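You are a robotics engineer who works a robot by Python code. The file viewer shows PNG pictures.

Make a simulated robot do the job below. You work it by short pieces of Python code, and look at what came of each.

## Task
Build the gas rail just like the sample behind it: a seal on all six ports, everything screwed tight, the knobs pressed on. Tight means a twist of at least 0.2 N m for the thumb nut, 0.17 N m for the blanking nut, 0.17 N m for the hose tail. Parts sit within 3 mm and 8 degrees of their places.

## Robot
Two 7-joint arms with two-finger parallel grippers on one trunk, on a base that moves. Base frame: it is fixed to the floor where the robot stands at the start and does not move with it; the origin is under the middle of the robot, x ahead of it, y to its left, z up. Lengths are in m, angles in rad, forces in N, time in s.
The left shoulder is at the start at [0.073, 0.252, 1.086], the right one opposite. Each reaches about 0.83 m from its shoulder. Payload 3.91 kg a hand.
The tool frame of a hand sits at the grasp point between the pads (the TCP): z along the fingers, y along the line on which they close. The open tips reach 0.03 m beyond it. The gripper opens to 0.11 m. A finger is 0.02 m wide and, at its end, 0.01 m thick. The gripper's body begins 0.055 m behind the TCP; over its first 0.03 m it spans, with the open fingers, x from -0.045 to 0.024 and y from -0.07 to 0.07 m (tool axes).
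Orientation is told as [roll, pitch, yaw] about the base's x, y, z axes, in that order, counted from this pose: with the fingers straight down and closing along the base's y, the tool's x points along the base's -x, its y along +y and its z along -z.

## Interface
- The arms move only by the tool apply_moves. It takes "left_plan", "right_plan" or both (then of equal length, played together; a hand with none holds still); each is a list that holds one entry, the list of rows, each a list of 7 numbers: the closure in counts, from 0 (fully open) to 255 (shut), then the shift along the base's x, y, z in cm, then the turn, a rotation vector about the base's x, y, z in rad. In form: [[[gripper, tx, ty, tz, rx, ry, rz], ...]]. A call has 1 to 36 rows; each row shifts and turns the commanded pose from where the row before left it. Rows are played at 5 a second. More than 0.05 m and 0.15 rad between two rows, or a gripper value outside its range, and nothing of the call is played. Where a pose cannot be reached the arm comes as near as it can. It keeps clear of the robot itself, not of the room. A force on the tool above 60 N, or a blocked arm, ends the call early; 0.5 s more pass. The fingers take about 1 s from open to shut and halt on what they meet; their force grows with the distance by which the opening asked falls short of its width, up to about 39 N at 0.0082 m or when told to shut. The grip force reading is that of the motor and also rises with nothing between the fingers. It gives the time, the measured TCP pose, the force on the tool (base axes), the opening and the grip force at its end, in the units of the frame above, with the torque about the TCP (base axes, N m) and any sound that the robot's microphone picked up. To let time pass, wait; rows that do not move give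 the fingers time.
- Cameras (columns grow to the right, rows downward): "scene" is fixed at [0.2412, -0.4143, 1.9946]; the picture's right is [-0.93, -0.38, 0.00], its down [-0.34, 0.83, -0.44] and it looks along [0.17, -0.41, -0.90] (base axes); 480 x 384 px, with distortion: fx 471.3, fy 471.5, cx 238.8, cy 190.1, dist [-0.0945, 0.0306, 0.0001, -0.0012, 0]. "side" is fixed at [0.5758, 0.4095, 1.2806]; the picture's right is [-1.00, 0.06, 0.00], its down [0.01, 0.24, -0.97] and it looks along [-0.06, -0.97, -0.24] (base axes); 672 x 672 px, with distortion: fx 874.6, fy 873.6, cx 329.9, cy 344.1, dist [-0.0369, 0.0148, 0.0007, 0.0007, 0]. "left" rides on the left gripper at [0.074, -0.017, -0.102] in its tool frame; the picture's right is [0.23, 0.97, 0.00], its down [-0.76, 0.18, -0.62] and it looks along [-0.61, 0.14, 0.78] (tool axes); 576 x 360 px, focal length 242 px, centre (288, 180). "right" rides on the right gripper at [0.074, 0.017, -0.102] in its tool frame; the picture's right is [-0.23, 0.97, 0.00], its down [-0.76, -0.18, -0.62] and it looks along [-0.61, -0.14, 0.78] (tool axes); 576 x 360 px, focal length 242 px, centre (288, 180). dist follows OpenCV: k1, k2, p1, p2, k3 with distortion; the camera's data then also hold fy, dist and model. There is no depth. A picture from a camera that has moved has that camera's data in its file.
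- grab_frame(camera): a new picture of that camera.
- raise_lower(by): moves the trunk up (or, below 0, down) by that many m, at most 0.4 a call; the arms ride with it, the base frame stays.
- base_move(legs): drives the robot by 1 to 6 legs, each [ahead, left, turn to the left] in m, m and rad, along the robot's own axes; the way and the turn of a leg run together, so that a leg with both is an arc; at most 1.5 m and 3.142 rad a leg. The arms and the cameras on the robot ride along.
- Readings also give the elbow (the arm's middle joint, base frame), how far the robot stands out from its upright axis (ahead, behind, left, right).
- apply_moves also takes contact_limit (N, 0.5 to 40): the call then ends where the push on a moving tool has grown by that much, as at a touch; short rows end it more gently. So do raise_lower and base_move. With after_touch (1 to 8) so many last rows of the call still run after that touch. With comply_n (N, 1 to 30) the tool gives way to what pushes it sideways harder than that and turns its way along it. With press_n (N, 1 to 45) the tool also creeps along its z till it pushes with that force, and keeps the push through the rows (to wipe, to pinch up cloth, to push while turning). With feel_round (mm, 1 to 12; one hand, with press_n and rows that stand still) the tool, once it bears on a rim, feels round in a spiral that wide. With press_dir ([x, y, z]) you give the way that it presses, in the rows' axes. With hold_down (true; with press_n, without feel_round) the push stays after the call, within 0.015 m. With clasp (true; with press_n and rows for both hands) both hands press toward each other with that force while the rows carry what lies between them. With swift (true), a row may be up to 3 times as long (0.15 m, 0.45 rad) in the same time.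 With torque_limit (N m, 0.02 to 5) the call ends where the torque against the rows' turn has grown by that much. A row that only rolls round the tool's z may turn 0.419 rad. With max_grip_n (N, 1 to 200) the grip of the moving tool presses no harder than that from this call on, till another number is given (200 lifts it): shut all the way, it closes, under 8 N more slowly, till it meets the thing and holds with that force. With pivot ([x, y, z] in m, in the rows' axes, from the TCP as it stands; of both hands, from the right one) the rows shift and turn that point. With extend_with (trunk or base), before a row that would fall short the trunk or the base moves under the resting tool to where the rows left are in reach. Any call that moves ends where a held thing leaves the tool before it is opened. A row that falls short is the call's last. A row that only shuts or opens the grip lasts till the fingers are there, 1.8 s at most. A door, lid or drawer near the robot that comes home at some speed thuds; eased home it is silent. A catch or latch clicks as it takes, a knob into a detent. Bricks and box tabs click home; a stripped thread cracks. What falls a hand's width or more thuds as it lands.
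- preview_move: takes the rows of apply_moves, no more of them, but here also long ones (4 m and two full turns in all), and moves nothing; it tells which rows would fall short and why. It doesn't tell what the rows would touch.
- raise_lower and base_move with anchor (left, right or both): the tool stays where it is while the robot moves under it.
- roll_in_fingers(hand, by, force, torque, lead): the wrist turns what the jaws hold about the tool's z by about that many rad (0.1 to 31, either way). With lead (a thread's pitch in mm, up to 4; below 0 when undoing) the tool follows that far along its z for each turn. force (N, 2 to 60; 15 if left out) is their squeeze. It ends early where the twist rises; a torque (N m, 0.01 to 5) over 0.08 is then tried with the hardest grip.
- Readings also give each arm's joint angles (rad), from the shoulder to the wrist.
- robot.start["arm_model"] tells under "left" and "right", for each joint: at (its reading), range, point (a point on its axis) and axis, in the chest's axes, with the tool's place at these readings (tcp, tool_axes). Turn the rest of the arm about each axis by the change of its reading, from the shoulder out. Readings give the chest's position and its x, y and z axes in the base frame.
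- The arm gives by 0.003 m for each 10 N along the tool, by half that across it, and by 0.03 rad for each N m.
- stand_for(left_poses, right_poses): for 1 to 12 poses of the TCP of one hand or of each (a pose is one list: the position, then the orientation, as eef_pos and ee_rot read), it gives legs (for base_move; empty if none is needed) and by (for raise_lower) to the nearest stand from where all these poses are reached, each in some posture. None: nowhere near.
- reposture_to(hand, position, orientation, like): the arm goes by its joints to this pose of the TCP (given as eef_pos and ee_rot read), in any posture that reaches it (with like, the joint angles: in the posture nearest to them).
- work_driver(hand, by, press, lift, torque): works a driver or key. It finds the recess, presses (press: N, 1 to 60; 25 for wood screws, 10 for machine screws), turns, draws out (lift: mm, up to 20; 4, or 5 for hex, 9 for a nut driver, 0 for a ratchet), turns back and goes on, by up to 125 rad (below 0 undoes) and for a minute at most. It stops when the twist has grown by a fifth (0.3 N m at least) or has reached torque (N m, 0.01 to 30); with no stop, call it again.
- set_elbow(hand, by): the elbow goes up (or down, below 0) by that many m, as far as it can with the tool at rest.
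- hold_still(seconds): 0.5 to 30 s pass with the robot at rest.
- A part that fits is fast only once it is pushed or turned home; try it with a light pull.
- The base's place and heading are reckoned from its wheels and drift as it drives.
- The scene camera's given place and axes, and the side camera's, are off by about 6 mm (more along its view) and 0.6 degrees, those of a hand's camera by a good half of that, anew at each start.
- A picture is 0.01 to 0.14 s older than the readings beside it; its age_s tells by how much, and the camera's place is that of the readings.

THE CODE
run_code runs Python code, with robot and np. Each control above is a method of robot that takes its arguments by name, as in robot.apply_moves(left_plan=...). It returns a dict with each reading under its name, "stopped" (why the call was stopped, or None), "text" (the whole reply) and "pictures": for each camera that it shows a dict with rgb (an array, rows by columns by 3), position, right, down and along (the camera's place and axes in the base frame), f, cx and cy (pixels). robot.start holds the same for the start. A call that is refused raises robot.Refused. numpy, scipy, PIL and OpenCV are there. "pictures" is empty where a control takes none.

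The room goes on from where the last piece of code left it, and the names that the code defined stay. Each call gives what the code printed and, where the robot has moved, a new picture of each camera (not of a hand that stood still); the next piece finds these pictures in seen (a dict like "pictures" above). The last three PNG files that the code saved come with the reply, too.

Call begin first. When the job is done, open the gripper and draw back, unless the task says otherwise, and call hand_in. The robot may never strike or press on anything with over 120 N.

Request:
begin()

```text
The code runs in /workdir/runs/start0.
clock: 0.0
left_eef_pos: [0.4317, -0.0171, 1.0855]
left_ee_rot: [0.0, 0.001, 0.002]
left_force: [0.1, 0.3, 0.8]
left_moment: [0.0, 0.0, -0.03]
left_grip_width: 0.1098
left_grip_force: 0.0
left_joint angles: [2.349, 0.147, -1.278, 1.611, -1.306, 1.88, -1.597]
left_elbow: [0.3973, 0.2699, 1.1755]
right_eef_pos: [0.2267, -0.7106, 1.0332]
right_ee_rot: [-0.003, 0.0, -0.001]
right_force: [-0.4, 0.1, -0.4]
right_moment: [-0.01, -0.03, 0.0]
right_grip_width: 0.1098
right_grip_force: 0.0
right_joint angles: [1.403, 2.136, -0.923, 1.543, 1.923, -1.604, -0.468]
right_elbow: [-0.0365, -0.5442, 1.1976]
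trunk travel left (down, up): [-0.35, 0.164]
robot x, y, heading: [-0.002, 0.0052, -0.001]
stands out: [0.486, 0.306, 0.336, 0.779]
chest position: [0.056, -0.0002, 1.0961]
chest axes: [[0.8595, 0.0, -0.5112], [0.0, 1.0, 0.0], [0.5112, 0.0, 0.8595]]
at 0 s; pictures: scene, right, left, side
```

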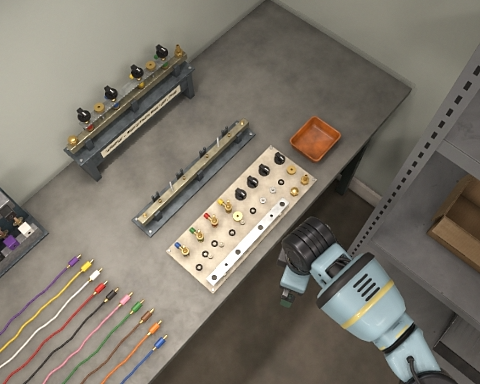

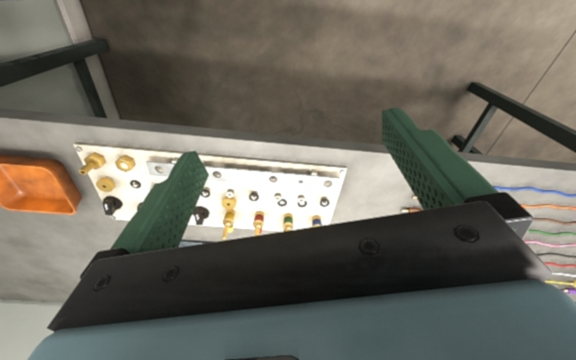

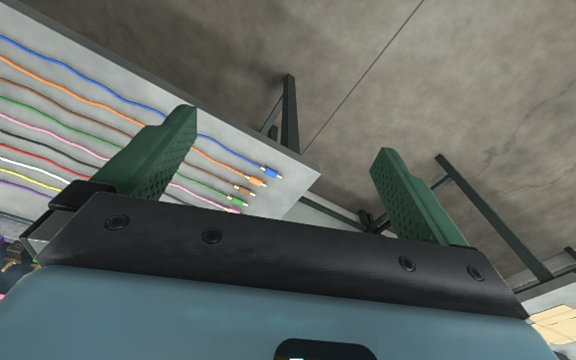

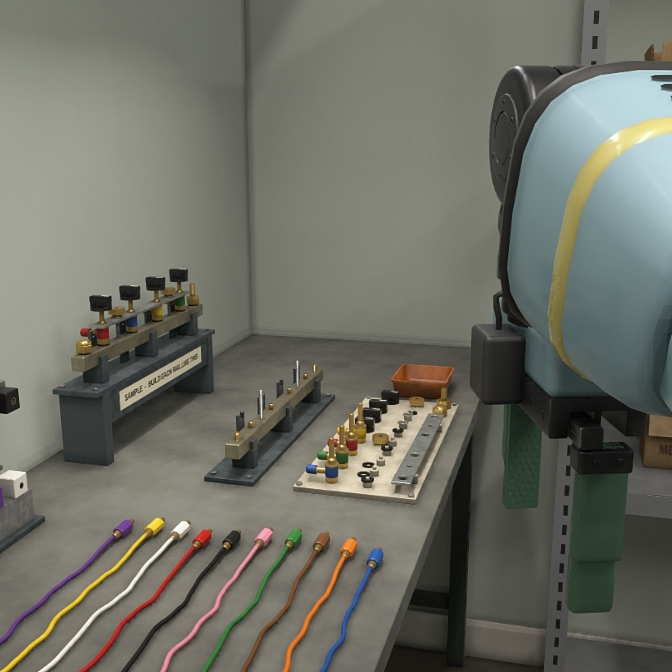

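```python
import numpy as np, cv2, os
from PIL import Image
s=robot.start
for k,v in s.items():
    if k not in('pictures',): print(k, v if k!='text' else '')
for k,p in s['pictures'].items():
    print(k,{kk:(vv if kk!='rgb' else vv.shape) for kk,vv in p.items()})
def crop(img,box,scale,name):
    x0,y0,x1,y1=box
    im=Image.fromarray(np.asarray(img)[y0:y1,x0:x1].astype(np.uint8)).resize((int((x1-x0)*scale),int((y1-y0)*scale)),Image.BICUBIC)
    im.save(name)
P=s['pictures']
crop(P['scene']['rgb'],(40,20,360,310),3.5,'a.png')
crop(P['side']['rgb'],(40,250,240,470),5,'b.png')
crop(P['side']['rgb'],(190,340,480,520),4.5,'c.png')
print(os.getcwd())
```

```text
stopped None
text 
clock 0.0
left_eef_pos [0.4317, -0.0171, 1.0855]
left_ee_rot [0.0, 0.001, 0.002]
left_force [0.1, 0.3, 0.8]
left_moment [0.0, 0.0, -0.03]
left_grip_width 0.1098
left_grip_force 0.0
left_joint angles [2.349, 0.147, -1.278, 1.611, -1.306, 1.88, -1.597]
left_elbow [0.3973, 0.2699, 1.1755]
right_eef_pos [0.2267, -0.7106, 1.0332]
right_ee_rot [-0.003, 0.0, -0.001]
right_force [-0.4, 0.1, -0.4]
right_moment [-0.01, -0.03, 0.0]
right_grip_width 0.1098
right_grip_force 0.0
right_joint angles [1.403, 2.136, -0.923, 1.543, 1.923, -1.604, -0.468]
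right_elbow [-0.0365, -0.5442, 1.1976]
trunk travel left (down, up) [-0.35, 0.164]
robot x, y, heading [-0.002, 0.0052, -0.001]
stands out [0.486, 0.306, 0.336, 0.779]
chest position [0.056, -0.0002, 1.0961]
chest axes [[0.8595, 0.0, -0.5112], [0.0, 1.0, 0.0], [0.5112, 0.0, 0.8595]]
arm_model {'left': {'at': [2.34956, 0.14608, -1.27671, 1.61111, -1.30586, 1.88059, -1.59767], 'range': [[-1.15192, 2.96706], [-0.40143, 2.56563], [-2.56563, 2.56563], [0.03491, 2.51327], [-2.86234, 2.86234], [-2.00713, 2.00713], [-3.00197, 3.00197]], 'point': [[0.02, 0.182, 0.0], [0.02, 0.252, 0.0], [0.0903, 0.2665, 0.0694], [0.2512, 0.2721, 0.2404], [0.2592, 0.1817, 0.2887], [0.2315, -0.0172, 0.3464], [0.2596, -0.0172, 0.2991]], 'axis': [[0.0, -1.0, 0.0], [-0.7024, 0.0, 0.7118], [-0.7042, -0.1456, -0.6949], [0.7023, -0.2867, -0.6516], [0.1326, 0.952, -0.276], [0.859, 0.0286, 0.5112], [-0.5114, 0.0002, 0.8593]], 'slides': [False, False, False, False, False, False, False], 'tcp': [0.3287, -0.0172, 0.1831], 'tool_axes': [[-0.8593, -0.0016, -0.5114], [-0.0013, 1.0, -0.001], [0.5114, -0.0002, -0.8593]]}, 'right': {'at': [1.40272, 2.13646, -0.9231, 1.54287, 1.92388, -1.60361, -0.46757], 'range': [[-1.15192, 2.96706], [-0.40143, 2.56563], [-2.56563, 2.56563], [0.03491, 2.51327], [-2.86234, 2.86234], [-2.00713, 2.00713], [-3.00197, 3.00197]], 'point': [[0.02, -0.182, 0.0], [0.02, -0.252, 0.0], [-0.0328, -0.3363, 0.009], [-0.1329, -0.5458, 0.0443], [-0.0757, -0.6151, 0.0942], [0.0809, -0.7092, 0.1955], [0.109, -0.7093, 0.1482]], 'axis': [[0.0, -1.0, 0.0], [-0.1673, 0.0, -0.9859], [-0.5284, -0.8442, 0.0897], [-0.3688, 0.3234, 0.8714], [0.7496, -0.4508, 0.4846], [-0.3881, -0.8925, -0.2299], [0.5112, -0.001, -0.8594]], 'slides': [False, False, False, False, False, False, False], 'tcp': [0.178, -0.7094,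 0.0322], 'tool_axes': [[-0.8594, 0.0004, -0.5112], [0.0008, 1.0, -0.0006], [0.5112, -0.001, -0.8594]]}}
scene {'position': array([ 0.2412, -0.4143,  1.9946]), 'right': array([-0.9263, -0.3767,  0.    ]), 'down': array([-0.3386,  0.8327, -0.4382]), 'along': array([ 0.1651, -0.4059, -0.8989]), 'f': 471.3, 'cx': 238.8, 'cy': 190.1, 'fy': 471.5, 'dist': array([-0.0945,  0.0306,  0.0001, -0.0012,  0.    ]), 'model': 'radial', 'age_s': 0.073, 'rgb': (384, 480, 3)}
right {'position': array([ 0.1518, -0.6901,  1.1347]), 'right': array([ 2.260e-01,  9.742e-01, -8.000e-04]), 'down': array([ 0.7619, -0.1763,  0.6232]), 'along': array([ 0.6069, -0.1415, -0.7821]), 'f': 242.0, 'cx': 288.0, 'cy': 180.0, 'age_s': 0.033, 'rgb': (360, 576, 3)}
left {'position': array([ 0.3584, -0.0341,  1.187 ]), 'right': array([-2.291e-01,  9.734e-01, -5.000e-04]), 'down': array([0.7603, 0.1793, 0.6243]), 'along': array([ 0.6077,  0.1426, -0.7812]), 'f': 242.0, 'cx': 288.0, 'cy': 180.0, 'age_s': 0.044, 'rgb': (360, 576, 3)}
side {'position': array([0.5758, 0.4095, 1.2806]), 'right': array([-0.998,  0.063,  0.   ]), 'down': array([ 0.015 ,  0.2368, -0.9714]), 'along': array([-0.0612, -0.9695, -0.2372]), 'f': 874.6, 'cx': 329.9, 'cy': 344.1, 'fy': 873.6, 'dist': array([-0.0369,  0.0148,  0.0007,  0.0007,  0.    ]), 'model': 'radial', 'age_s': 0.091, 'rgb': (672, 672, 3)}
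/workdir/runs/start0
at 0 s; pictures: a.png, b.png, c.png
```

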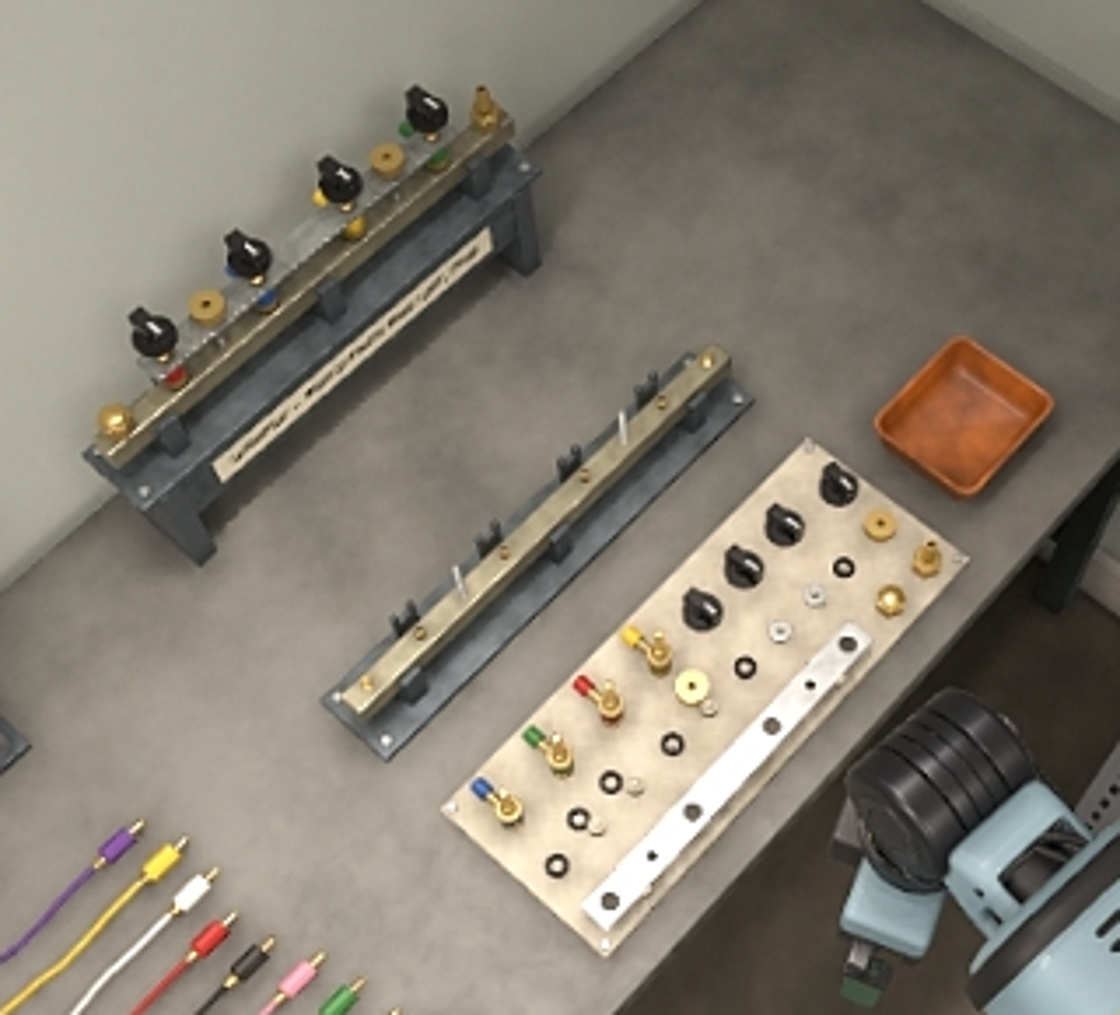

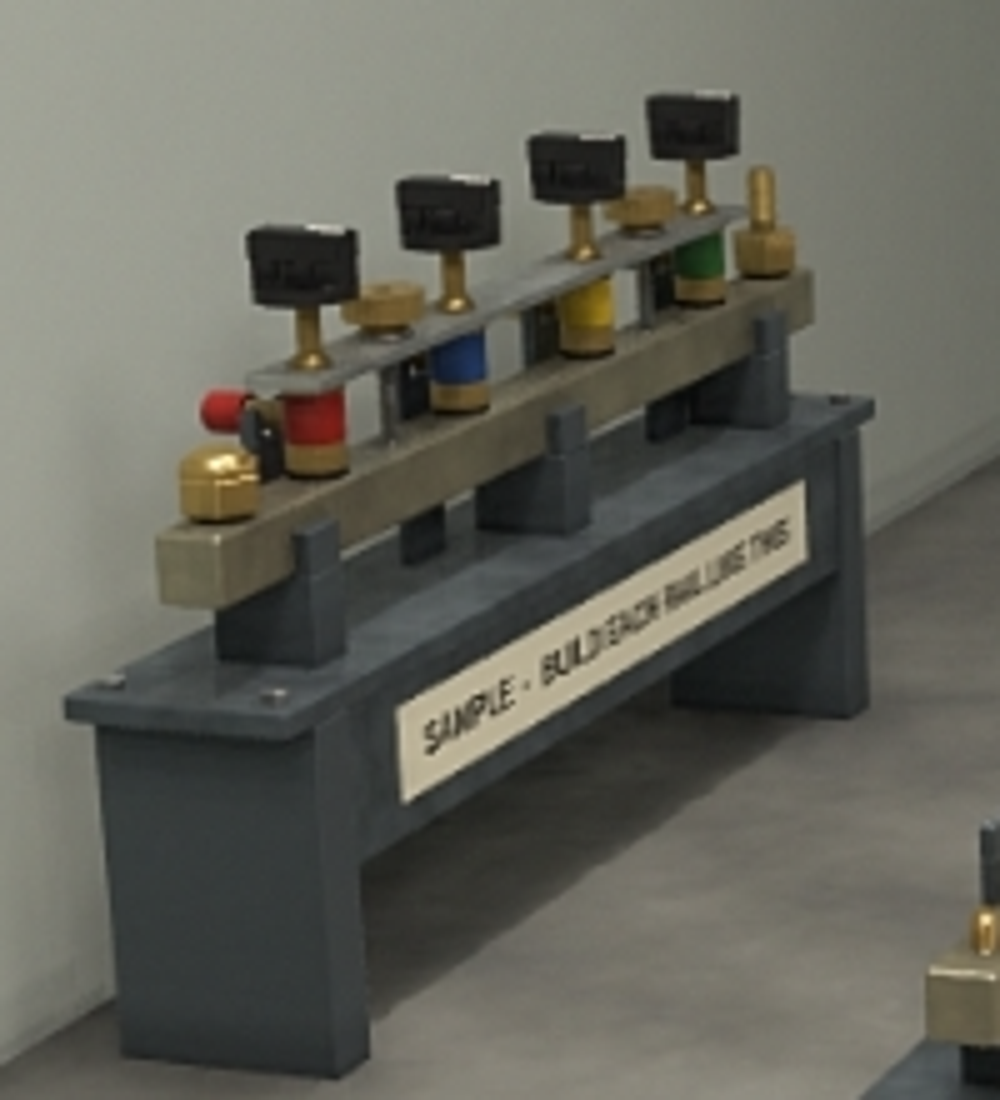

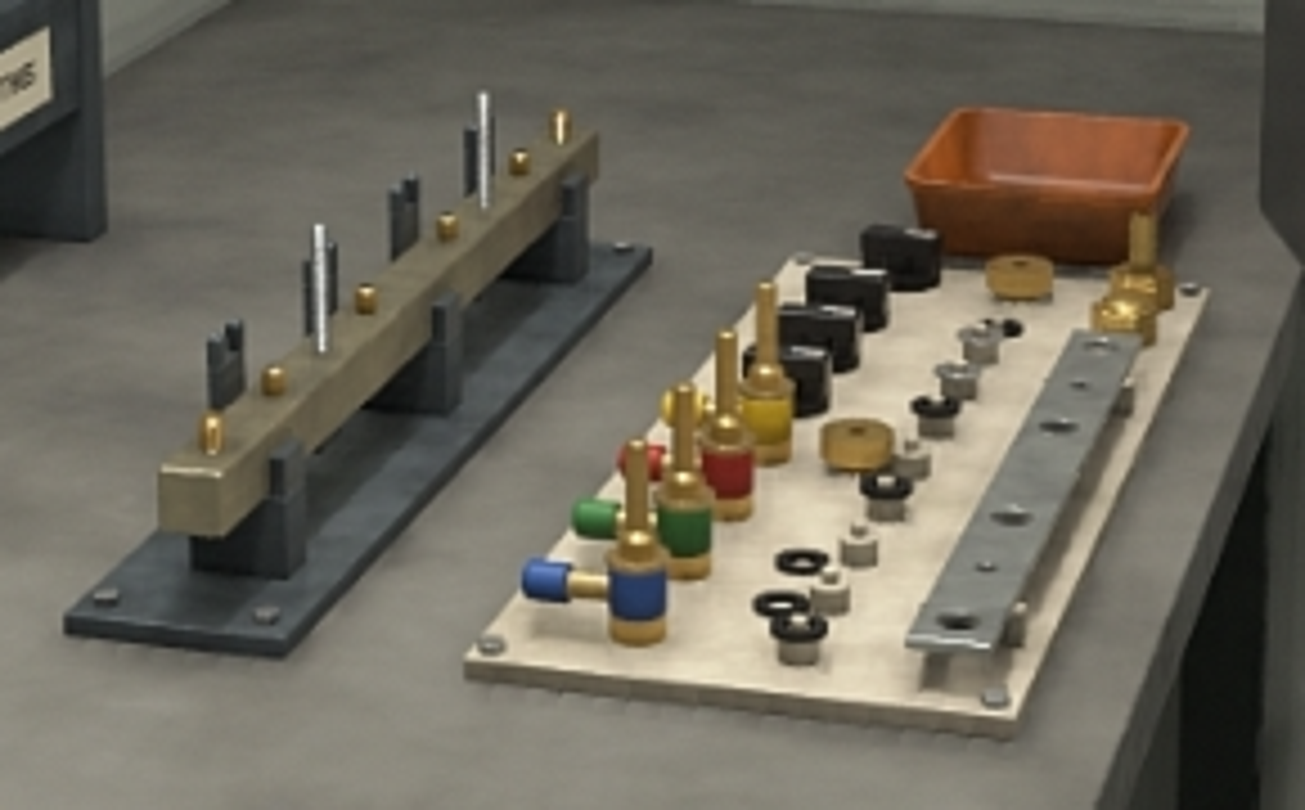

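```python
from scipy.spatial.transform import Rotation as Rot
def camR(c):
    R=np.array([c['right'],c['down'],c['along']],float)
    U,_,Vt=np.linalg.svd(R); return U@Vt
def Kof(c): return np.array([[c['f'],0,c['cx']],[0,c.get('fy',c['f']),c['cy']],[0,0,1.]])
def Dof(c): return np.array(c.get('dist',np.zeros(5)),float)
def proj(c,X):
    X=np.atleast_2d(np.array(X,float)); Y=(X-np.array(c['position']))@camR(c).T
    p,_=cv2.projectPoints(Y,np.zeros(3),np.zeros(3),Kof(c),Dof(c)); p=p.reshape(-1,2)
    return p if len(p)>1 else p[0]
def ray(c,uv):
    n=cv2.undistortPoints(np.array([[uv]],float),Kof(c),Dof(c)).ravel()
    d=camR(c).T@np.array([n[0],n[1],1.]); return np.array(c['position'],float),d/np.linalg.norm(d)
def onz(c,uv,z):
    o,d=ray(c,uv); return o+d*(z-o[2])/d[2]
def tri(obs):
    A=np.zeros((3,3));b=np.zeros(3);rs=[]
    for c,uv in obs:
        o,d=ray(c,uv);M=np.eye(3)-np.outer(d,d);A+=M;b+=M@o;rs.append((o,M))
    X=np.linalg.solve(A,b); return X,[round(float(np.linalg.norm(M@(X-o)))*1000,2) for o,M in rs]
np.set_printoptions(precision=4,suppress=True,linewidth=160)
sc=P['scene'];sd=P['side']
A=lambda u,v:(40+(u+.5)/3.5-.5,20+(v+.5)/3.5-.5)
B=lambda u,v:(40+(u+.5)/5-.5,250+(v+.5)/5-.5)
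C=lambda u,v:(190+(u+.5)/4.5-.5,340+(v+.5)/4.5-.5)
for n,a,b in [('tray scr near-far',A(451,807),C(490,645)),('tray scr near',A(605,943),C(994,696)),('tray scr far far',A(809,447),C(802,259)),('tray scr far near',A(959,560),C(1189,288)),
  ('jig scr',A(386,741),C(265,613)),('jig scr2',A(338,699),C(106,596)),('jig scr3',A(738,398),C(622,246)),
  ('port0',A(366,682),C(211,415)),('port5',A(708,357),C(560,112)),('stud0',A(456,567),C(319,226)),('stud1',A(622,411),C(484,93)),
  ('samp blank',A(114,416),B(218,452)),('samp tail',A(482,89),B(762,168)),('knob0',A(152,327),B(303,230)),('knob3',A(426,103),B(692,95))]:
    print(n,*tri([(sc,a),(sd,b)]))
print(proj(sc,s['right_eef_pos']),proj(sd,s['left_eef_pos']))
for uv in [(150,383),(410,90),(268,0),(0,210)]: print(uv,onz(sc,uv,0.85))
for uv in [(350,255),(420,290),(479,330),(400,210)]: print(uv,onz(sc,uv,0.0),onz(sc,uv,0.5))
for uv in [(479,55),(385,205)]: print(uv,onz(sc,uv,0.8),onz(sc,uv,1.2))
Image.fromarray(sc['rgb']).resize((1440,1152),Image.BICUBIC).save('a.png')
```

```text
tray scr near-far [ 0.5556 -0.7135  0.8124] [7.75, 7.75]
tray scr near [ 0.4078 -0.6618  0.8133] [6.97, 6.97]
tray scr far far [ 0.4173 -1.1113  0.8098] [7.15, 7.15]
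tray scr far near [ 0.2688 -1.0571  0.8109] [6.08, 6.08]
jig scr [ 0.6247 -0.7424  0.8129] [7.68, 7.68]
jig scr2 [ 0.675  -0.7595  0.813 ] [7.61, 7.61]
jig scr3 [ 0.4895 -1.1336  0.8102] [7.62, 7.62]
port0 [ 0.6404 -0.7624  0.8715] [7.38, 7.38]
port5 [ 0.5144 -1.1253  0.8697] [7.02, 7.02]
stud0 [ 0.6082 -0.8602  0.9035] [8.18, 8.18]
stud1 [ 0.5482 -1.0317  0.9033] [7.99, 7.99]
samp blank [ 0.8628 -0.8427  0.9897] [7.76, 7.76]
samp tail [ 0.738  -1.2055  1.0097] [8.51, 8.51]
knob0 [ 0.8433 -0.893   1.0451] [6.4, 6.4]
knob3 [ 0.755  -1.1491  1.0454] [6.85, 6.85]
[298.5007 275.8436] [547.5568 504.68  ]
(150, 383) [ 0.4545 -0.4004  0.85  ]
(410, 90) [ 0.0927 -1.4463  0.85  ]
(268, 0) [ 0.6314 -1.6405  0.85  ]
(0, 210) [ 1.027  -0.6325  0.85  ]
(350, 255) [ 0.0288 -1.2041  0.    ] [ 0.0821 -1.0061  0.5   ]
(420, 290) [-0.3031 -1.1648  0.    ] [-0.1667 -0.9767  0.5   ]
(479, 330) [-0.5829 -1.0884  0.    ] [-0.3763 -0.9194  0.5   ]
(400, 210) [-0.1287 -1.5029  0.    ] [-0.036 -1.23   0.5  ]
(479, 55) [-0.1047 -1.7356  0.8   ] [ 0.0111 -1.2932  1.2   ]
(385, 205) [ 0.0632 -1.0652  0.8   ] [ 0.1228 -0.8473  1.2   ]
at 0 s; pictures: a.png
```

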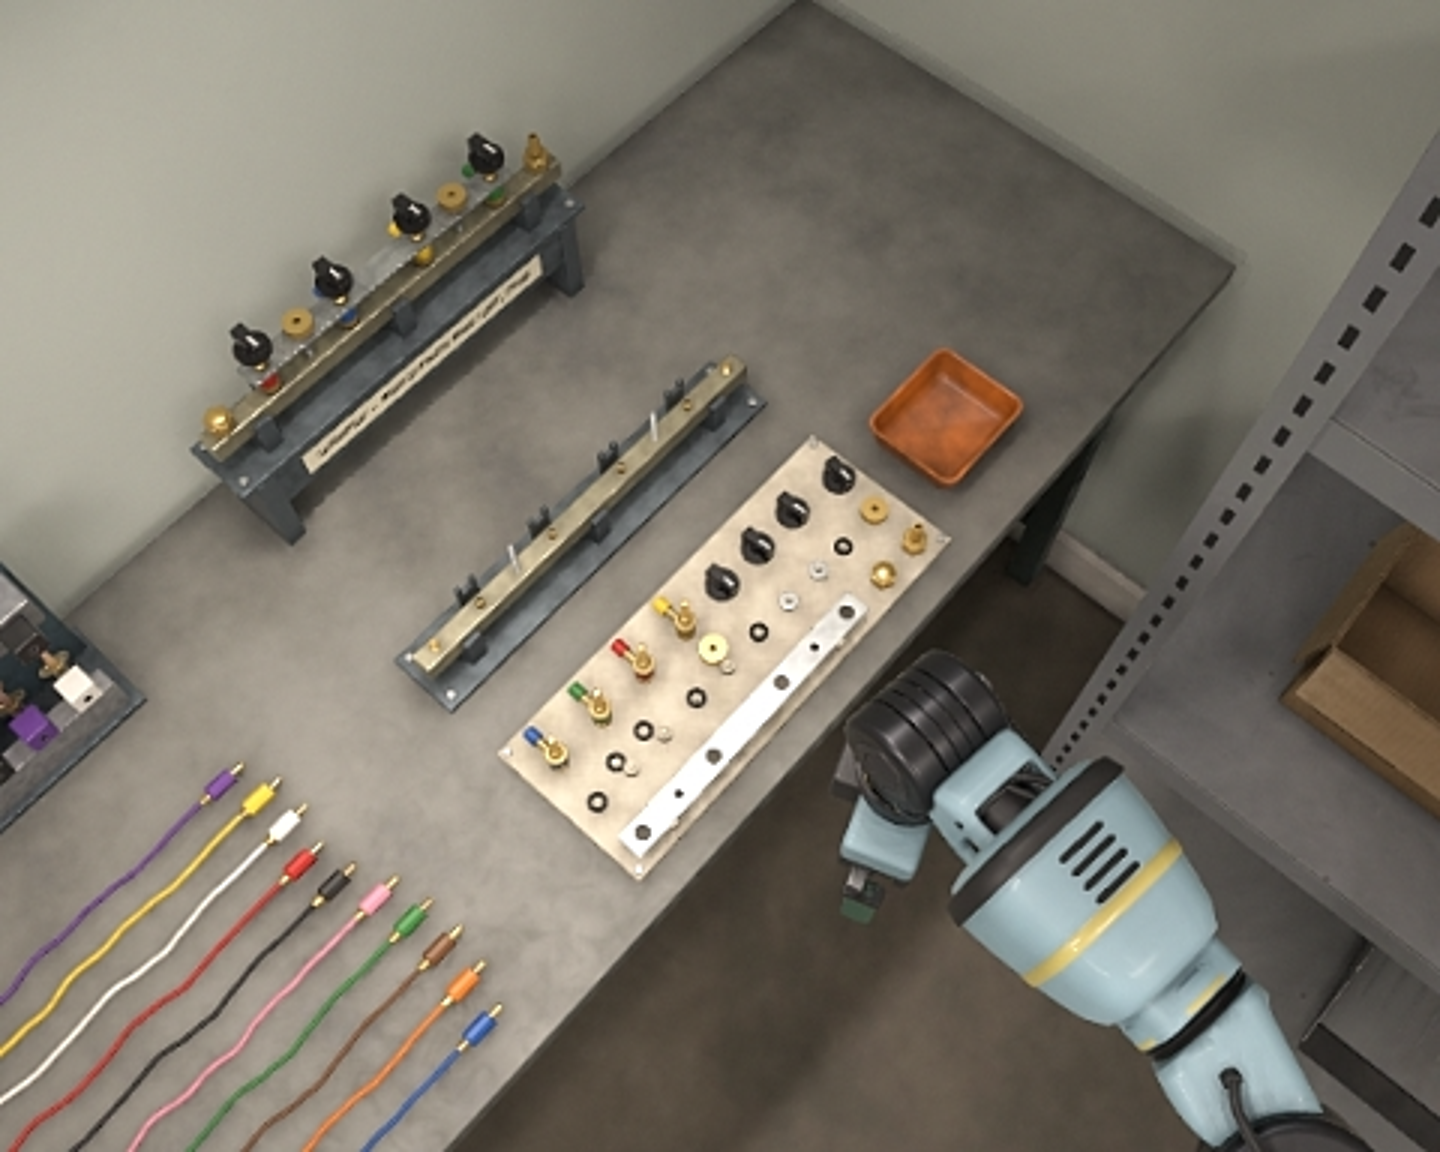

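```python
def plane(c,a,b):
    o,d1=ray(c,a);_,d2=ray(c,b);n=np.cross(d1,d2);n/=np.linalg.norm(n);return n,n@o
n1,c1=plane(sc,(1432/3,212/3),(1057/3,765/3)); n2,c2=plane(sd,(597,15),(556,640))
for z in (0.3,0.8,1.3):
    xy=np.linalg.solve(np.array([n1[:2],n2[:2]]),np.array([c1-n1[2]*z,c2-n2[2]*z])); print(z,xy)
th=np.radians(-19.2);U=np.array([np.cos(th),np.sin(th),0]);V=np.array([-np.sin(th),np.cos(th),0]);Z=np.array([0,0,1.])
print('post uv',xy@U[:2],xy@V[:2])
W=lambda u,v,z:U*u+V*v+Z*z
poses=[list(W(u,v,z))+[0,0,th] for u,v,z in [(0.854,-0.51,0.86),(0.854,-0.9,0.86),(0.854,-0.9,1.0),(0.854,-0.51,1.0),(0.61,-0.5,0.83),(0.61,-0.9,0.83)]]
for kw in ('right_poses','left_poses'):
    try:
        r=robot.stand_for(**{kw:poses}); print(kw,r['text'] if r else r)
    except Exception as e: print(e)
crop(sd['rgb'],(440,0,672,672),2,'a.png')
```

```text
0.3 [ 0.1176 -0.857 ]
0.8 [ 0.1121 -0.8759]
1.3 [ 0.1065 -0.8947]
post uv 0.3948001989746735 -0.8099665217334848
right_poses legs: [[0.075, -0.525, 0.0]]
by: 0.0
left_poses legs: [[-0.075, -0.6, 0.0], [0.0, 0.0, -1.571]]
by: 0.1
at 0 s; pictures: scene, side, a.png
```

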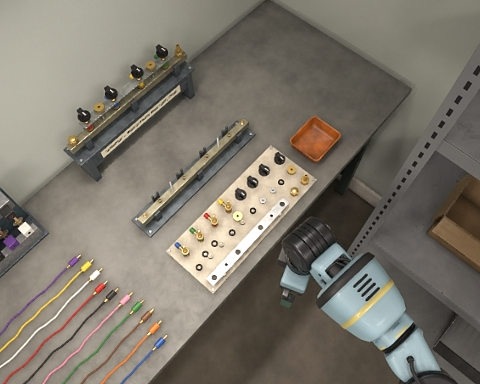

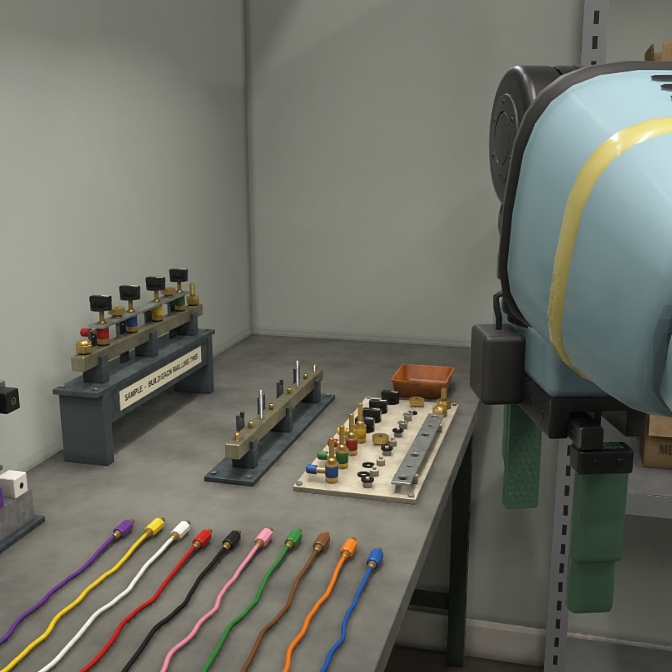

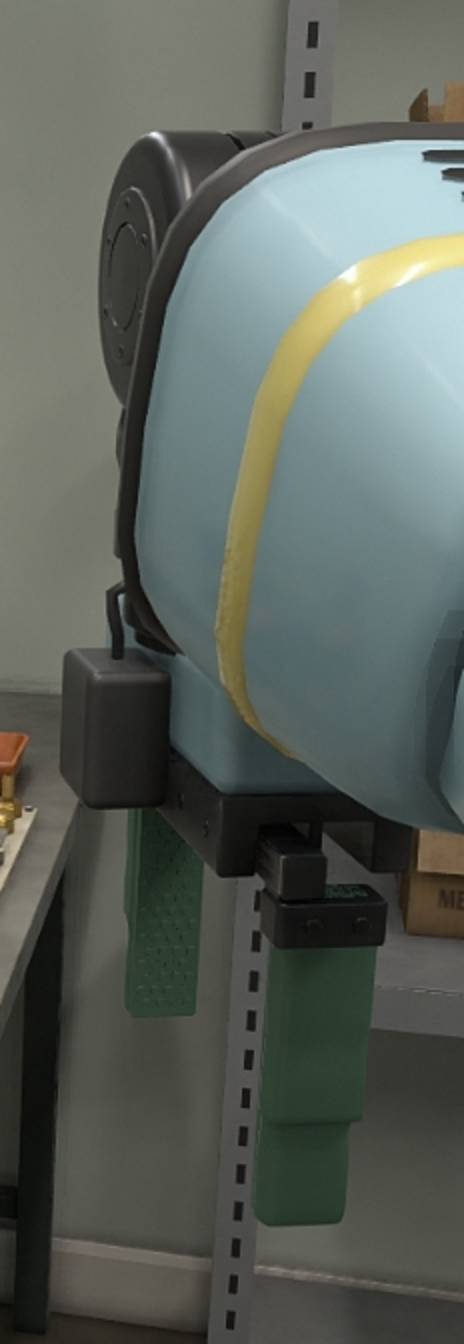

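```python
sl_sc=[(1431,211),(1403,253),(1377,294),(1352,334),(1328,371),(1305,406),(1283,439)]
sl_sd=[(312/2+440,34/2),(310/2+440,85/2)]
sl_sd2=[(255/2+440,943/2),(230/2+440,1320/2)]
def zat(c,uv,xy):
    o,d=ray(c,uv); t=((np.array(xy)-o[:2])@d[:2])/(d[:2]@d[:2]); return o[2]+t*d[2]
for zz in (0.8,1.0,1.1,1.2,1.3,1.4):
    xy=onz(sc,(1431/3,211/3),zz)[:2]
    zs=[zat(sc,(a/3,b/3),xy) for a,b in sl_sc]
    z2=[zat(sd,p,xy) for p in sl_sd];z3=[zat(sd,p,xy) for p in sl_sd2]
    print(zz,xy,'uv',round(xy@U[:2],3),round(xy@V[:2],3),np.diff(zs).mean(),np.diff(z2),np.diff(z3)/9, proj(sd,[*xy,z2[0]]))
crop(sd['rgb'],(520,400,672,672),4,'a.png')
crop(s['pictures']['right']['rgb'],(0,0,576,360),2,'b.png')
```

```text
0.8 [-0.1081 -1.6641] uv 0.445 -1.607 -0.08056554783778584 [-0.0557] [-0.061] [570.5657  17.7042]
1.0 [-0.0496 -1.4549] uv 0.432 -1.39 -0.06707725923276557 [-0.0502] [-0.0549] [575.566   17.5646]
1.1 [-0.0203 -1.3503] uv 0.425 -1.282 -0.060333114930255505 [-0.0474] [-0.0519] [578.51    17.4826]
1.2 [ 0.0089 -1.2456] uv 0.418 -1.173 -0.05358897062774537 [-0.0446] [-0.0489] [581.8244  17.3906]
1.3 [ 0.0381 -1.141 ] uv 0.411 -1.065 -0.046844826325235234 [-0.0419] [-0.0459] [585.5837  17.2866]
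1.4 [ 0.0674 -1.0364] uv 0.404 -0.957 -0.04010068202272513 [-0.0391] [-0.0428] [589.8839  17.168 ]
at 0 s; pictures: a.png, b.png
```

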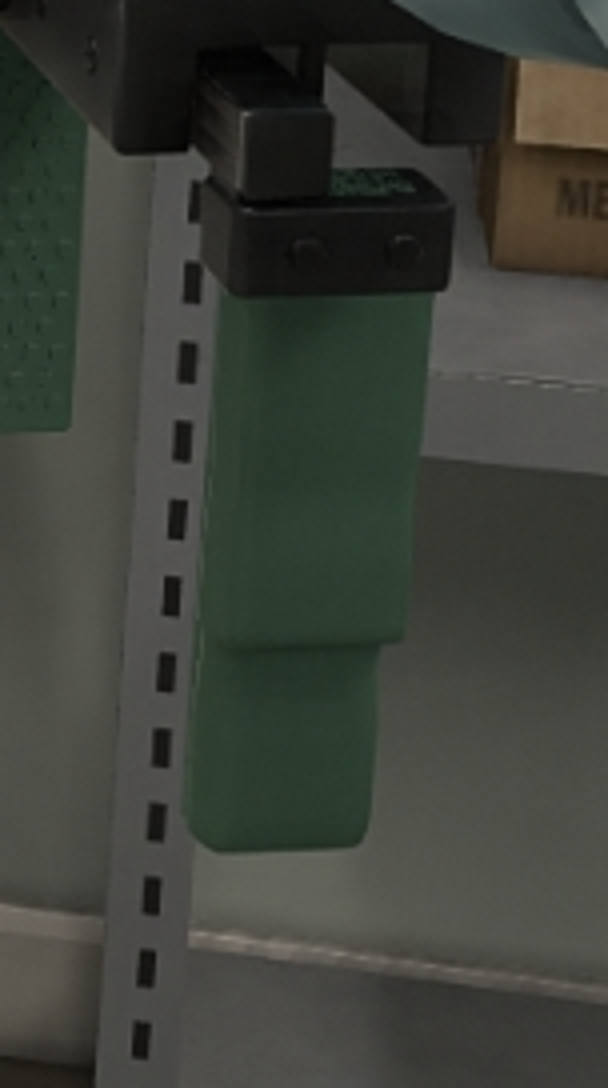

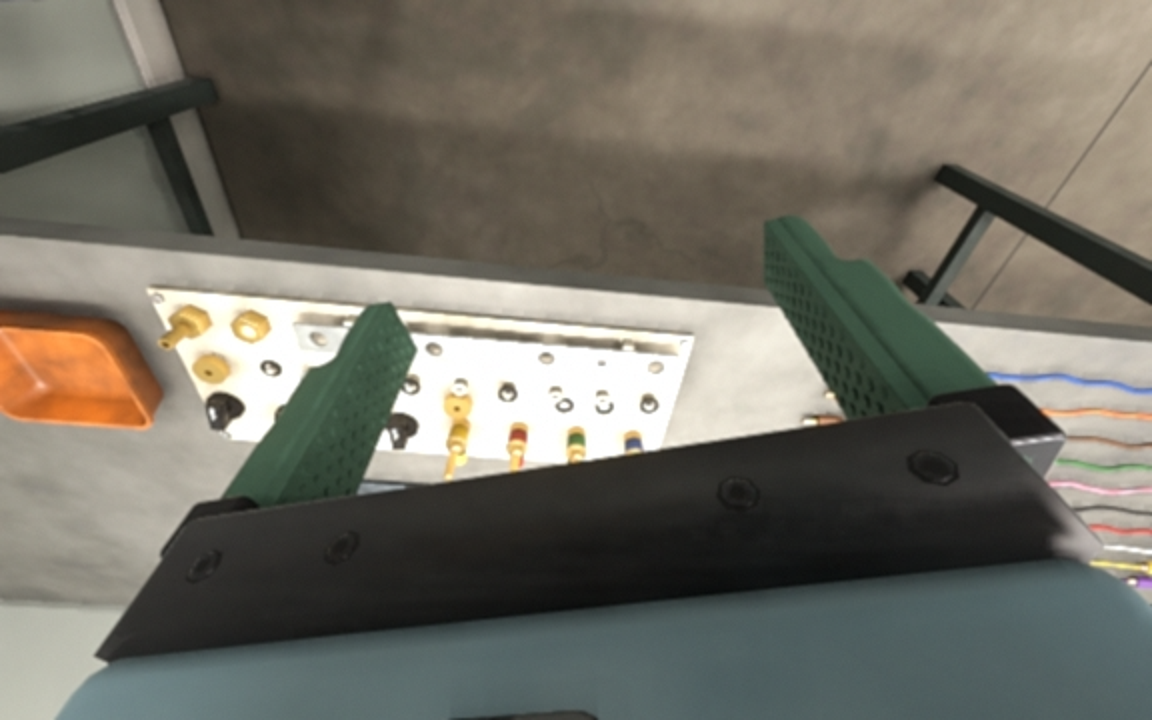

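```python
from scipy.optimize import least_squares
AM=s['arm_model']
R0=np.diag([-1.,1,-1])
def Rof(rpy): return Rot.from_euler('xyz',rpy).as_matrix()@R0
def fk(h,q):
    m=AM[h];R=np.eye(3);t=np.zeros(3);pts=[]
    for i in range(7):
        p=np.array(m['point'][i]);a=np.array(m['axis'][i]);a=a/np.linalg.norm(a)
        pts.append(R@p+t)
        Ri=Rot.from_rotvec(a*(q[i]-m['at'][i])).as_matrix()
        t=R@(p-Ri@p)+t;R=R@Ri
    return R@np.array(m['tcp'])+t,R@np.array(m['tool_axes']).T,np.array(pts)
Rc=np.array(s['chest axes']).T;pc=np.array(s['chest position'])
p,R,pts=fk('right',s['right_joint angles']);print(Rc@p+pc,'\n',Rc@R,'\n',pts@Rc.T+pc)
r=robot.preview_move(right_plan=[[[0,10,20,5,0,0,0]]]);print(r['text']);print({k:v for k,v in r.items() if k not in('text','pictures')})
```

```text
[ 0.2255 -0.7096  1.0327] 
 [[-1.     -0.0005 -0.0004]
 [-0.0005  1.     -0.0013]
 [ 0.0004 -0.0013 -1.    ]] 
 [[ 0.0732 -0.1822  1.0859]
 [ 0.0732 -0.2522  1.0859]
 [ 0.0324 -0.3365  1.1206]
 [-0.0355 -0.5461  1.202 ]
 [ 0.0392 -0.6153  1.2157]
 [ 0.2256 -0.7093  1.2227]
 [ 0.2256 -0.7095  1.1677]]
every row is in reach
{'stopped': None, 'every row is in reach': ''}
at 0 s; pictures: scene, side
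```

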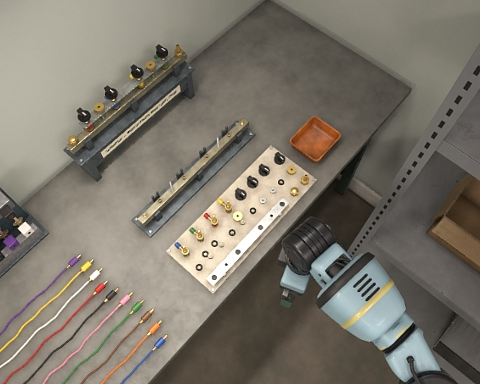

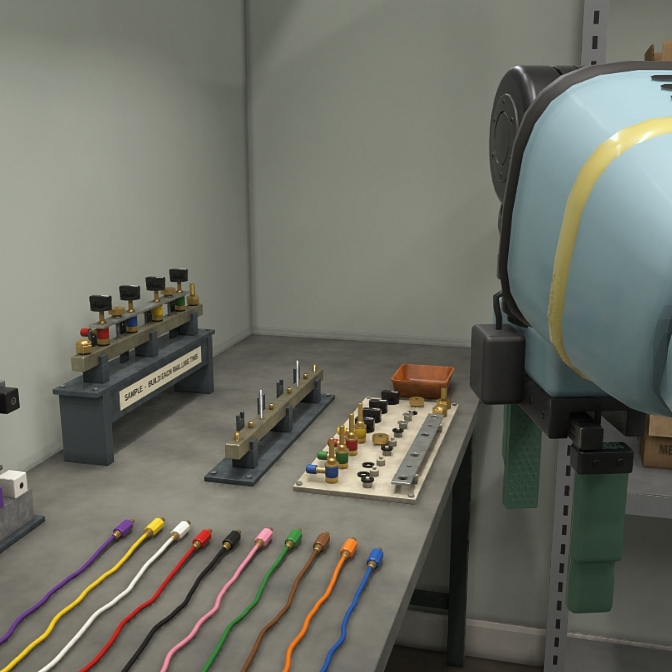

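```python
rng=np.array(AM['right']['range'])
def ik(h,pos,Rt,Rch,pch,q0,w=0.02):
    def f(q):
        p,R,_=fk(h,q)
        return np.r_[(Rch@p+pch-pos)*10,Rot.from_matrix(Rch@R@Rt.T).as_rotvec()*2,w*(q-q0)]
    rg=np.array(AM[h]['range'])
    o=least_squares(f,np.clip(q0,rg[:,0]+.06,rg[:,1]-.06),bounds=(rg[:,0]+.05,rg[:,1]-.05))
    p,R,pts=fk(h,o.x);return o.x,np.linalg.norm(o.fun[:6]),pts@Rch.T+pch
UV=lambda X:np.array([np.asarray(X)@U,np.asarray(X)@V,np.asarray(X)[...,2]]).T
tg=[(0.854,-0.51,0.89),(0.854,-0.895,0.89),(0.854,-0.895,1.0),(0.67,-0.52,0.84),(0.62,-0.9,0.84),(0.62,-0.67,0.85),(0.73,-0.9,0.84)]
for (ru,rv,hd,dz) in [(0.25,-0.35,0,0),(0.25,-0.35,0,0.1),(0.25,-0.40,th,0.1),(0.22,-0.40,0,0.1),(0.28,-0.36,th,0.1)]:
    Rb=Rot.from_euler('z',hd).as_matrix();pb=W(ru,rv,0)
    print('stand',ru,rv,hd,dz)
    for t in tg:
        q,e,pts=ik('right',W(*t),Rof([0,0,th]),Rb@Rc,Rb@pc+pb+[0,0,dz],np.array([1.4,1.0,-0.9,1.5,1.5,-1.5,0.]))
        print('  ',t,round(e,3),q.round(2),UV(pts[3]).round(3))
```

```text
stand 0.25 -0.35 0 0
   (0.854, -0.51, 0.89) 0.0 [ 1.6   0.96 -0.9   1.76  1.33 -1.86  1.  ] [ 0.67  -0.745  1.   ]
   (0.854, -0.895, 0.89) 0.0 [ 1.42  1.54 -0.87  1.21  1.55 -1.57  0.  ] [ 0.547 -0.865  1.08 ]
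   (0.854, -0.895, 1.0) 0.0 [ 1.69  1.46 -0.72  1.15  1.34 -1.95 -0.04] [ 0.567 -0.855  1.084]
   (0.67, -0.52, 0.84) 0.001 [ 1.29  1.24 -0.9   2.44  1.33 -1.68  1.44] [ 0.601 -0.82   1.003]
   (0.62, -0.9, 0.84) 0.0 [ 1.56  2.23 -1.57  1.97  1.72 -1.05  0.04] [ 0.35  -0.881  1.179]
   (0.62, -0.67, 0.85) 0.175 [ 1.47  1.93 -1.27  2.46  1.53 -1.23  0.9 ] [ 0.443 -0.89   1.148]
   (0.73, -0.9, 0.84) 0.0 [ 1.44  1.93 -1.34  1.68  1.76 -1.16  0.07] [ 0.445 -0.89   1.147]
stand 0.25 -0.35 0 0.1
   (0.854, -0.51, 0.89) 0.0 [ 1.42  0.94 -0.94  1.7   1.19 -1.67  0.96] [ 0.654 -0.745  1.062]
   (0.854, -0.895, 0.89) 0.0 [ 1.25  1.48 -0.96  1.15  1.61 -1.32 -0.02] [ 0.557 -0.859  1.155]
   (0.854, -0.895, 1.0) 0.0 [ 1.43  1.54 -0.86  1.21  1.54 -1.6   0.  ] [ 0.547 -0.865  1.181]
   (0.67, -0.52, 0.84) 0.001 [ 1.03  1.16 -0.94  2.31  1.03 -1.53  1.37] [ 0.583 -0.815  1.059]
   (0.62, -0.9, 0.84) 0.0 [ 1.35  2.02 -1.71  1.87  1.7  -0.69  0.09] [ 0.42  -0.888  1.265]
   (0.62, -0.67, 0.85) 0.001 [ 1.22  1.78 -1.41  2.42  1.1  -0.99  1.13] [ 0.49  -0.885  1.22 ]
   (0.73, -0.9, 0.84) 0.0 [ 1.25  1.79 -1.42  1.57  1.78 -0.88  0.06] [ 0.488 -0.885  1.221]
stand 0.25 -0.4 -0.33510321638291124 0.1
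   (0.854, -0.51, 0.89) 0.0 [ 1.67  0.28 -1.15  1.22  1.08 -1.68  0.82] [ 0.626 -0.717  1.059]
   (0.854, -0.895, 0.89) 0.0 [ 1.65  0.84 -1.02  0.98  1.21 -1.56  0.05] [ 0.546 -0.884  1.093]
   (0.854, -0.895, 1.0) 0.0 [ 1.82  0.88 -0.99  1.05  1.23 -1.78  0.08] [ 0.55  -0.892  1.136]
   (0.67, -0.52, 0.84) 0.0 [ 1.29  0.52 -1.1   1.98  0.92 -1.81  1.2 ] [ 0.539 -0.794  0.974]
   (0.62, -0.9, 0.84) 0.0 [ 1.17  1.54 -1.11  1.92  1.37 -1.14  0.41] [ 0.355 -0.984  1.165]
   (0.62, -0.67, 0.85) 0.0 [ 1.14  1.03 -0.98  2.25  1.05 -1.63  1.06] [ 0.446 -0.925  1.038]
   (0.73, -0.9, 0.84) 0.0 [ 1.28  1.2  -0.95  1.54  1.3  -1.39  0.27] [ 0.432 -0.954  1.092]
stand 0.22 -0.4 0 0.1
   (0.854, -0.51, 0.89) 0.0 [ 1.51  0.77 -0.98  1.53  1.15 -1.69  0.94] [ 0.652 -0.742  1.056]
   (0.854, -0.895, 0.89) 0.0 [ 1.31  1.37 -0.91  1.16  1.48 -1.4   0.09] [ 0.55  -0.892  1.134]
   (0.854, -0.895, 1.0) 0.0 [ 1.5   1.42 -0.82  1.23  1.44 -1.68  0.11] [ 0.547 -0.898  1.161]
   (0.67, -0.52, 0.84) 0.0 [ 1.11  0.96 -0.93  2.18  1.01 -1.66  1.36] [ 0.58  -0.815  1.018]
   (0.62, -0.9, 0.84) 0.0 [ 1.28  1.96 -1.58  1.95  1.57 -0.74  0.33] [ 0.414 -0.938  1.257]
   (0.62, -0.67, 0.85) 0.001 [ 1.13  1.59 -1.19  2.38  1.12 -1.16  1.23] [ 0.502 -0.922  1.174]
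   (0.73, -0.9, 0.84) 0.0 [ 1.21  1.71 -1.29  1.63  1.67 -0.96  0.24] [ 0.478 -0.931  1.205]
stand 0.28 -0.36 -0.33510321638291124 0.1
   (0.854, -0.51, 0.89) 0.0 [ 1.61  0.43 -1.11  1.43  1.08 -1.72  0.86] [ 0.635 -0.725  1.047]
   (0.854, -0.895, 0.89) 0.0 [ 1.59  0.95 -0.99  1.04  1.24 -1.55  0.01] [ 0.547 -0.869  1.095]
   (0.854, -0.895, 1.0) 0.0 [ 1.77  0.99 -0.95  1.11  1.25 -1.78  0.03] [ 0.551 -0.877  1.135]
   (0.67, -0.52, 0.84) 0.0 [ 1.21  0.66 -1.06  2.12  0.93 -1.8   1.21] [ 0.54  -0.795  0.977]
   (0.62, -0.9, 0.84) 0.0 [ 1.19  1.66 -1.21  1.9   1.45 -1.03  0.29] [ 0.362 -0.946  1.192]
   (0.62, -0.67, 0.85) 0.0 [ 1.09  1.23 -0.99  2.33  1.08 -1.49  1.02] [ 0.439 -0.917  1.079]
   (0.73, -0.9, 0.84) 0.0 [ 1.23  1.32 -0.96  1.55  1.38 -1.31  0.19] [ 0.434 -0.928  1.114]
at 0 s; pictures: none, as the robot has not moved
```

```python
pr=s['pictures']['right'];pl=s['pictures']['left']
print('leg',UV(onz(pr,(473,87),0)),UV(onz(pr,(105,45),0)),UV(onz(pl,(290,75),0)),'corner',UV(onz(pl,(320,175),0.8)),'other',UV(onz(pl,(440,157),0)))
def show(r,h='right'):
    print('t',r['clock'],'stop',r['stopped'],'| uvz',UV(np.array(r[h+'_eef_pos'])).round(4),'rot',r[h+'_ee_rot'],'F',r[h+'_force'],'M',r[h+'_moment'],'w',r[h+'_grip_width'],'gf',r[h+'_grip_force'],'elb',UV(np.array(r[h+'_elbow'])).round(3))
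r=robot.raise_lower(by=0.10);print(r['text'])
```

```text
leg [0.6358 0.2793 0.    ] [ 0.6384 -1.3382  0.    ] [0.6167 0.2657 0.    ] corner [0.5653 0.2989 0.8   ] other [0.5296 1.2499 0.    ]
clock: 1.8
left_eef_pos: [0.4319, -0.0172, 1.1837]
left_ee_rot: [0.001, 0.005, 0.003]
left_force: [-0.3, -0.1, 0.5]
left_moment: [0.01, -0.03, 0.01]
left_grip_width: 0.1098
left_grip_force: 0.0
left_joint angles: [2.107, 0.117, -1.223, 1.524, -1.398, 1.943, -1.67]
left_elbow: [0.3767, 0.2634, 1.2579]
right_eef_pos: [0.2253, -0.7089, 1.1319]
right_ee_rot: [-0.002, -0.001, 0.001]
right_force: [0.4, -0.1, 0.0]
right_moment: [0.0, 0.03, -0.02]
right_grip_width: 0.1098
right_grip_force: 0.0
right_joint angles: [1.227, 2.054, -0.876, 1.511, 1.874, -1.634, -0.424]
right_elbow: [-0.0438, -0.5557, 1.2968]
trunk travel left (down, up): [-0.45, 0.064]
robot x, y, heading: [-0.0019, 0.0052, -0.001]
stands out: [0.482, 0.28, 0.33, 0.779]
chest position: [0.0293, -0.0006, 1.1979]
chest axes: [[0.9351, 0.0001, -0.3544], [-0.0001, 1.0, 0.0], [0.3544, 0.0, 0.9351]]
at 2 s; pictures: scene, right, left, side
```

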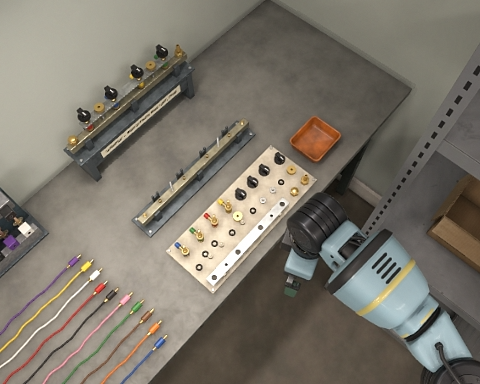

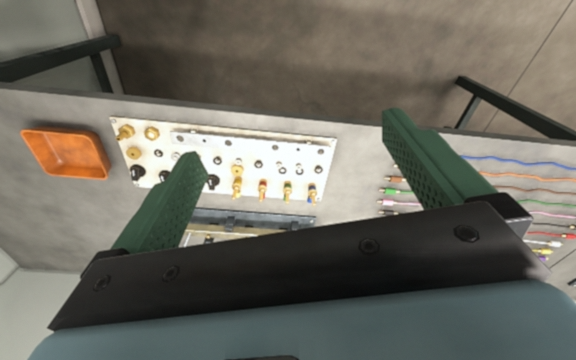

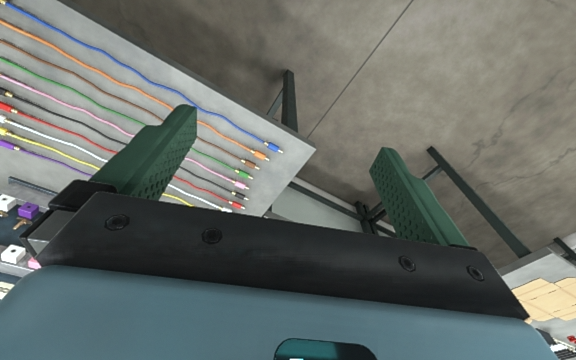

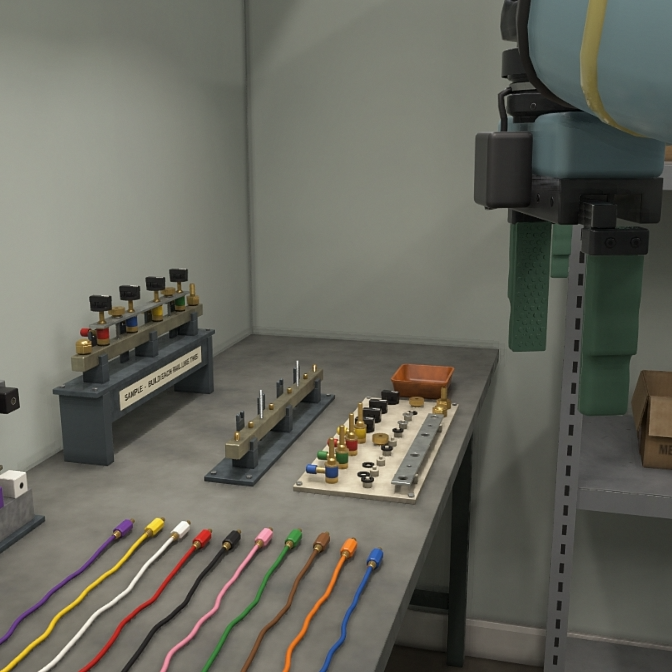

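```python
last=r
GR={'left':0,'right':0}
def cnt(w): return float(np.clip(255*(1-w/0.11),0,255))
def pose(h='right'): return np.array(last[h+'_eef_pos']),Rof(last[h+'_ee_rot'])
def call(fn,**kw):
    global last
    r=getattr(robot,fn)(**kw)
    if 'right_eef_pos' in r: last=r
    return r
def rows_for(dp,rv,g,step=0.03,astep=0.12,hold=0,n=None):
    if n is None: n=max(1,int(np.ceil(np.linalg.norm(dp)/step)),int(np.ceil(np.linalg.norm(rv)/astep)))
    return [[g,*(np.array(dp)/n*100),*(np.array(rv)/n)] for _ in range(n)]+[[g,0,0,0,0,0,0] for _ in range(hold)]
def play(rows,h='right',**kw):
    rows=[[float(x) for x in r_] for r_ in rows]
    for i in range(0,len(rows),36):
        r=call('apply_moves',**{h+'_plan':[rows[i:i+36]]},**kw)
        if r['stopped']: break
    return r
def go(pos,R=None,h='right',step=0.03,astep=0.12,hold=0,v=True,**kw):
    p,Rn=pose(h)
    rv=np.zeros(3) if R is None else Rot.from_matrix(R@Rn.T).as_rotvec()
    r=play(rows_for(np.array(pos)-p,rv,GR[h],step,astep,hold),h,**kw)
    if v or r['stopped']: show(r,h)
    return r
RY=lambda yaw=0:Rof([0,0,th+yaw])
r=go([0.34,-0.45,1.14],RY())
r=call('base_move',legs=[[0.178,-0.372,0.0]]);print(r['text'])
```

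```text
t 4.3 stop None | uvz [ 0.4708 -0.3131  1.1406] rot [-0.003, 0.004, -0.337] F [-0.1, -0.1, 0.9] M [0.02, 0.0, 0.0] w 0.1098 gf 0.1 elb [ 0.24  -0.518  1.301]
clock: 8.5
left_eef_pos: [0.6144, -0.394, 1.1859]
left_ee_rot: [0.002, 0.003, 0.003]
left_force: [-0.3, 0.0, 0.8]
left_moment: [-0.02, 0.01, -0.04]
left_grip_width: 0.1098
left_grip_force: 0.1
left_joint angles: [2.108, 0.117, -1.223, 1.522, -1.4, 1.943, -1.67]
left_elbow: [0.5572, -0.1162, 1.2594]
right_eef_pos: [0.5227, -0.827, 1.1409]
right_ee_rot: [-0.001, 0.004, -0.337]
right_force: [-0.1, -0.2, -0.1]
right_moment: [-0.04, 0.01, -0.02]
right_grip_width: 0.1098
right_grip_force: 0.0
right_joint angles: [0.548, 1.89, 0.051, 2.061, 1.965, -1.634, 0.817]
right_elbow: [0.2399, -0.9406, 1.3005]
trunk travel left (down, up): [-0.449, 0.065]
robot x, y, heading: [0.1845, -0.3753, -0.002]
stands out: [0.482, 0.28, 0.33, 0.644]
chest position: [0.2106, -0.3777, 1.1987]
chest axes: [[0.9349, 0.0007, -0.3548], [-0.0006, 1.0, 0.0002], [0.3548, 0.0, 0.9349]]
at 8 s; pictures: scene, right, left, side
```

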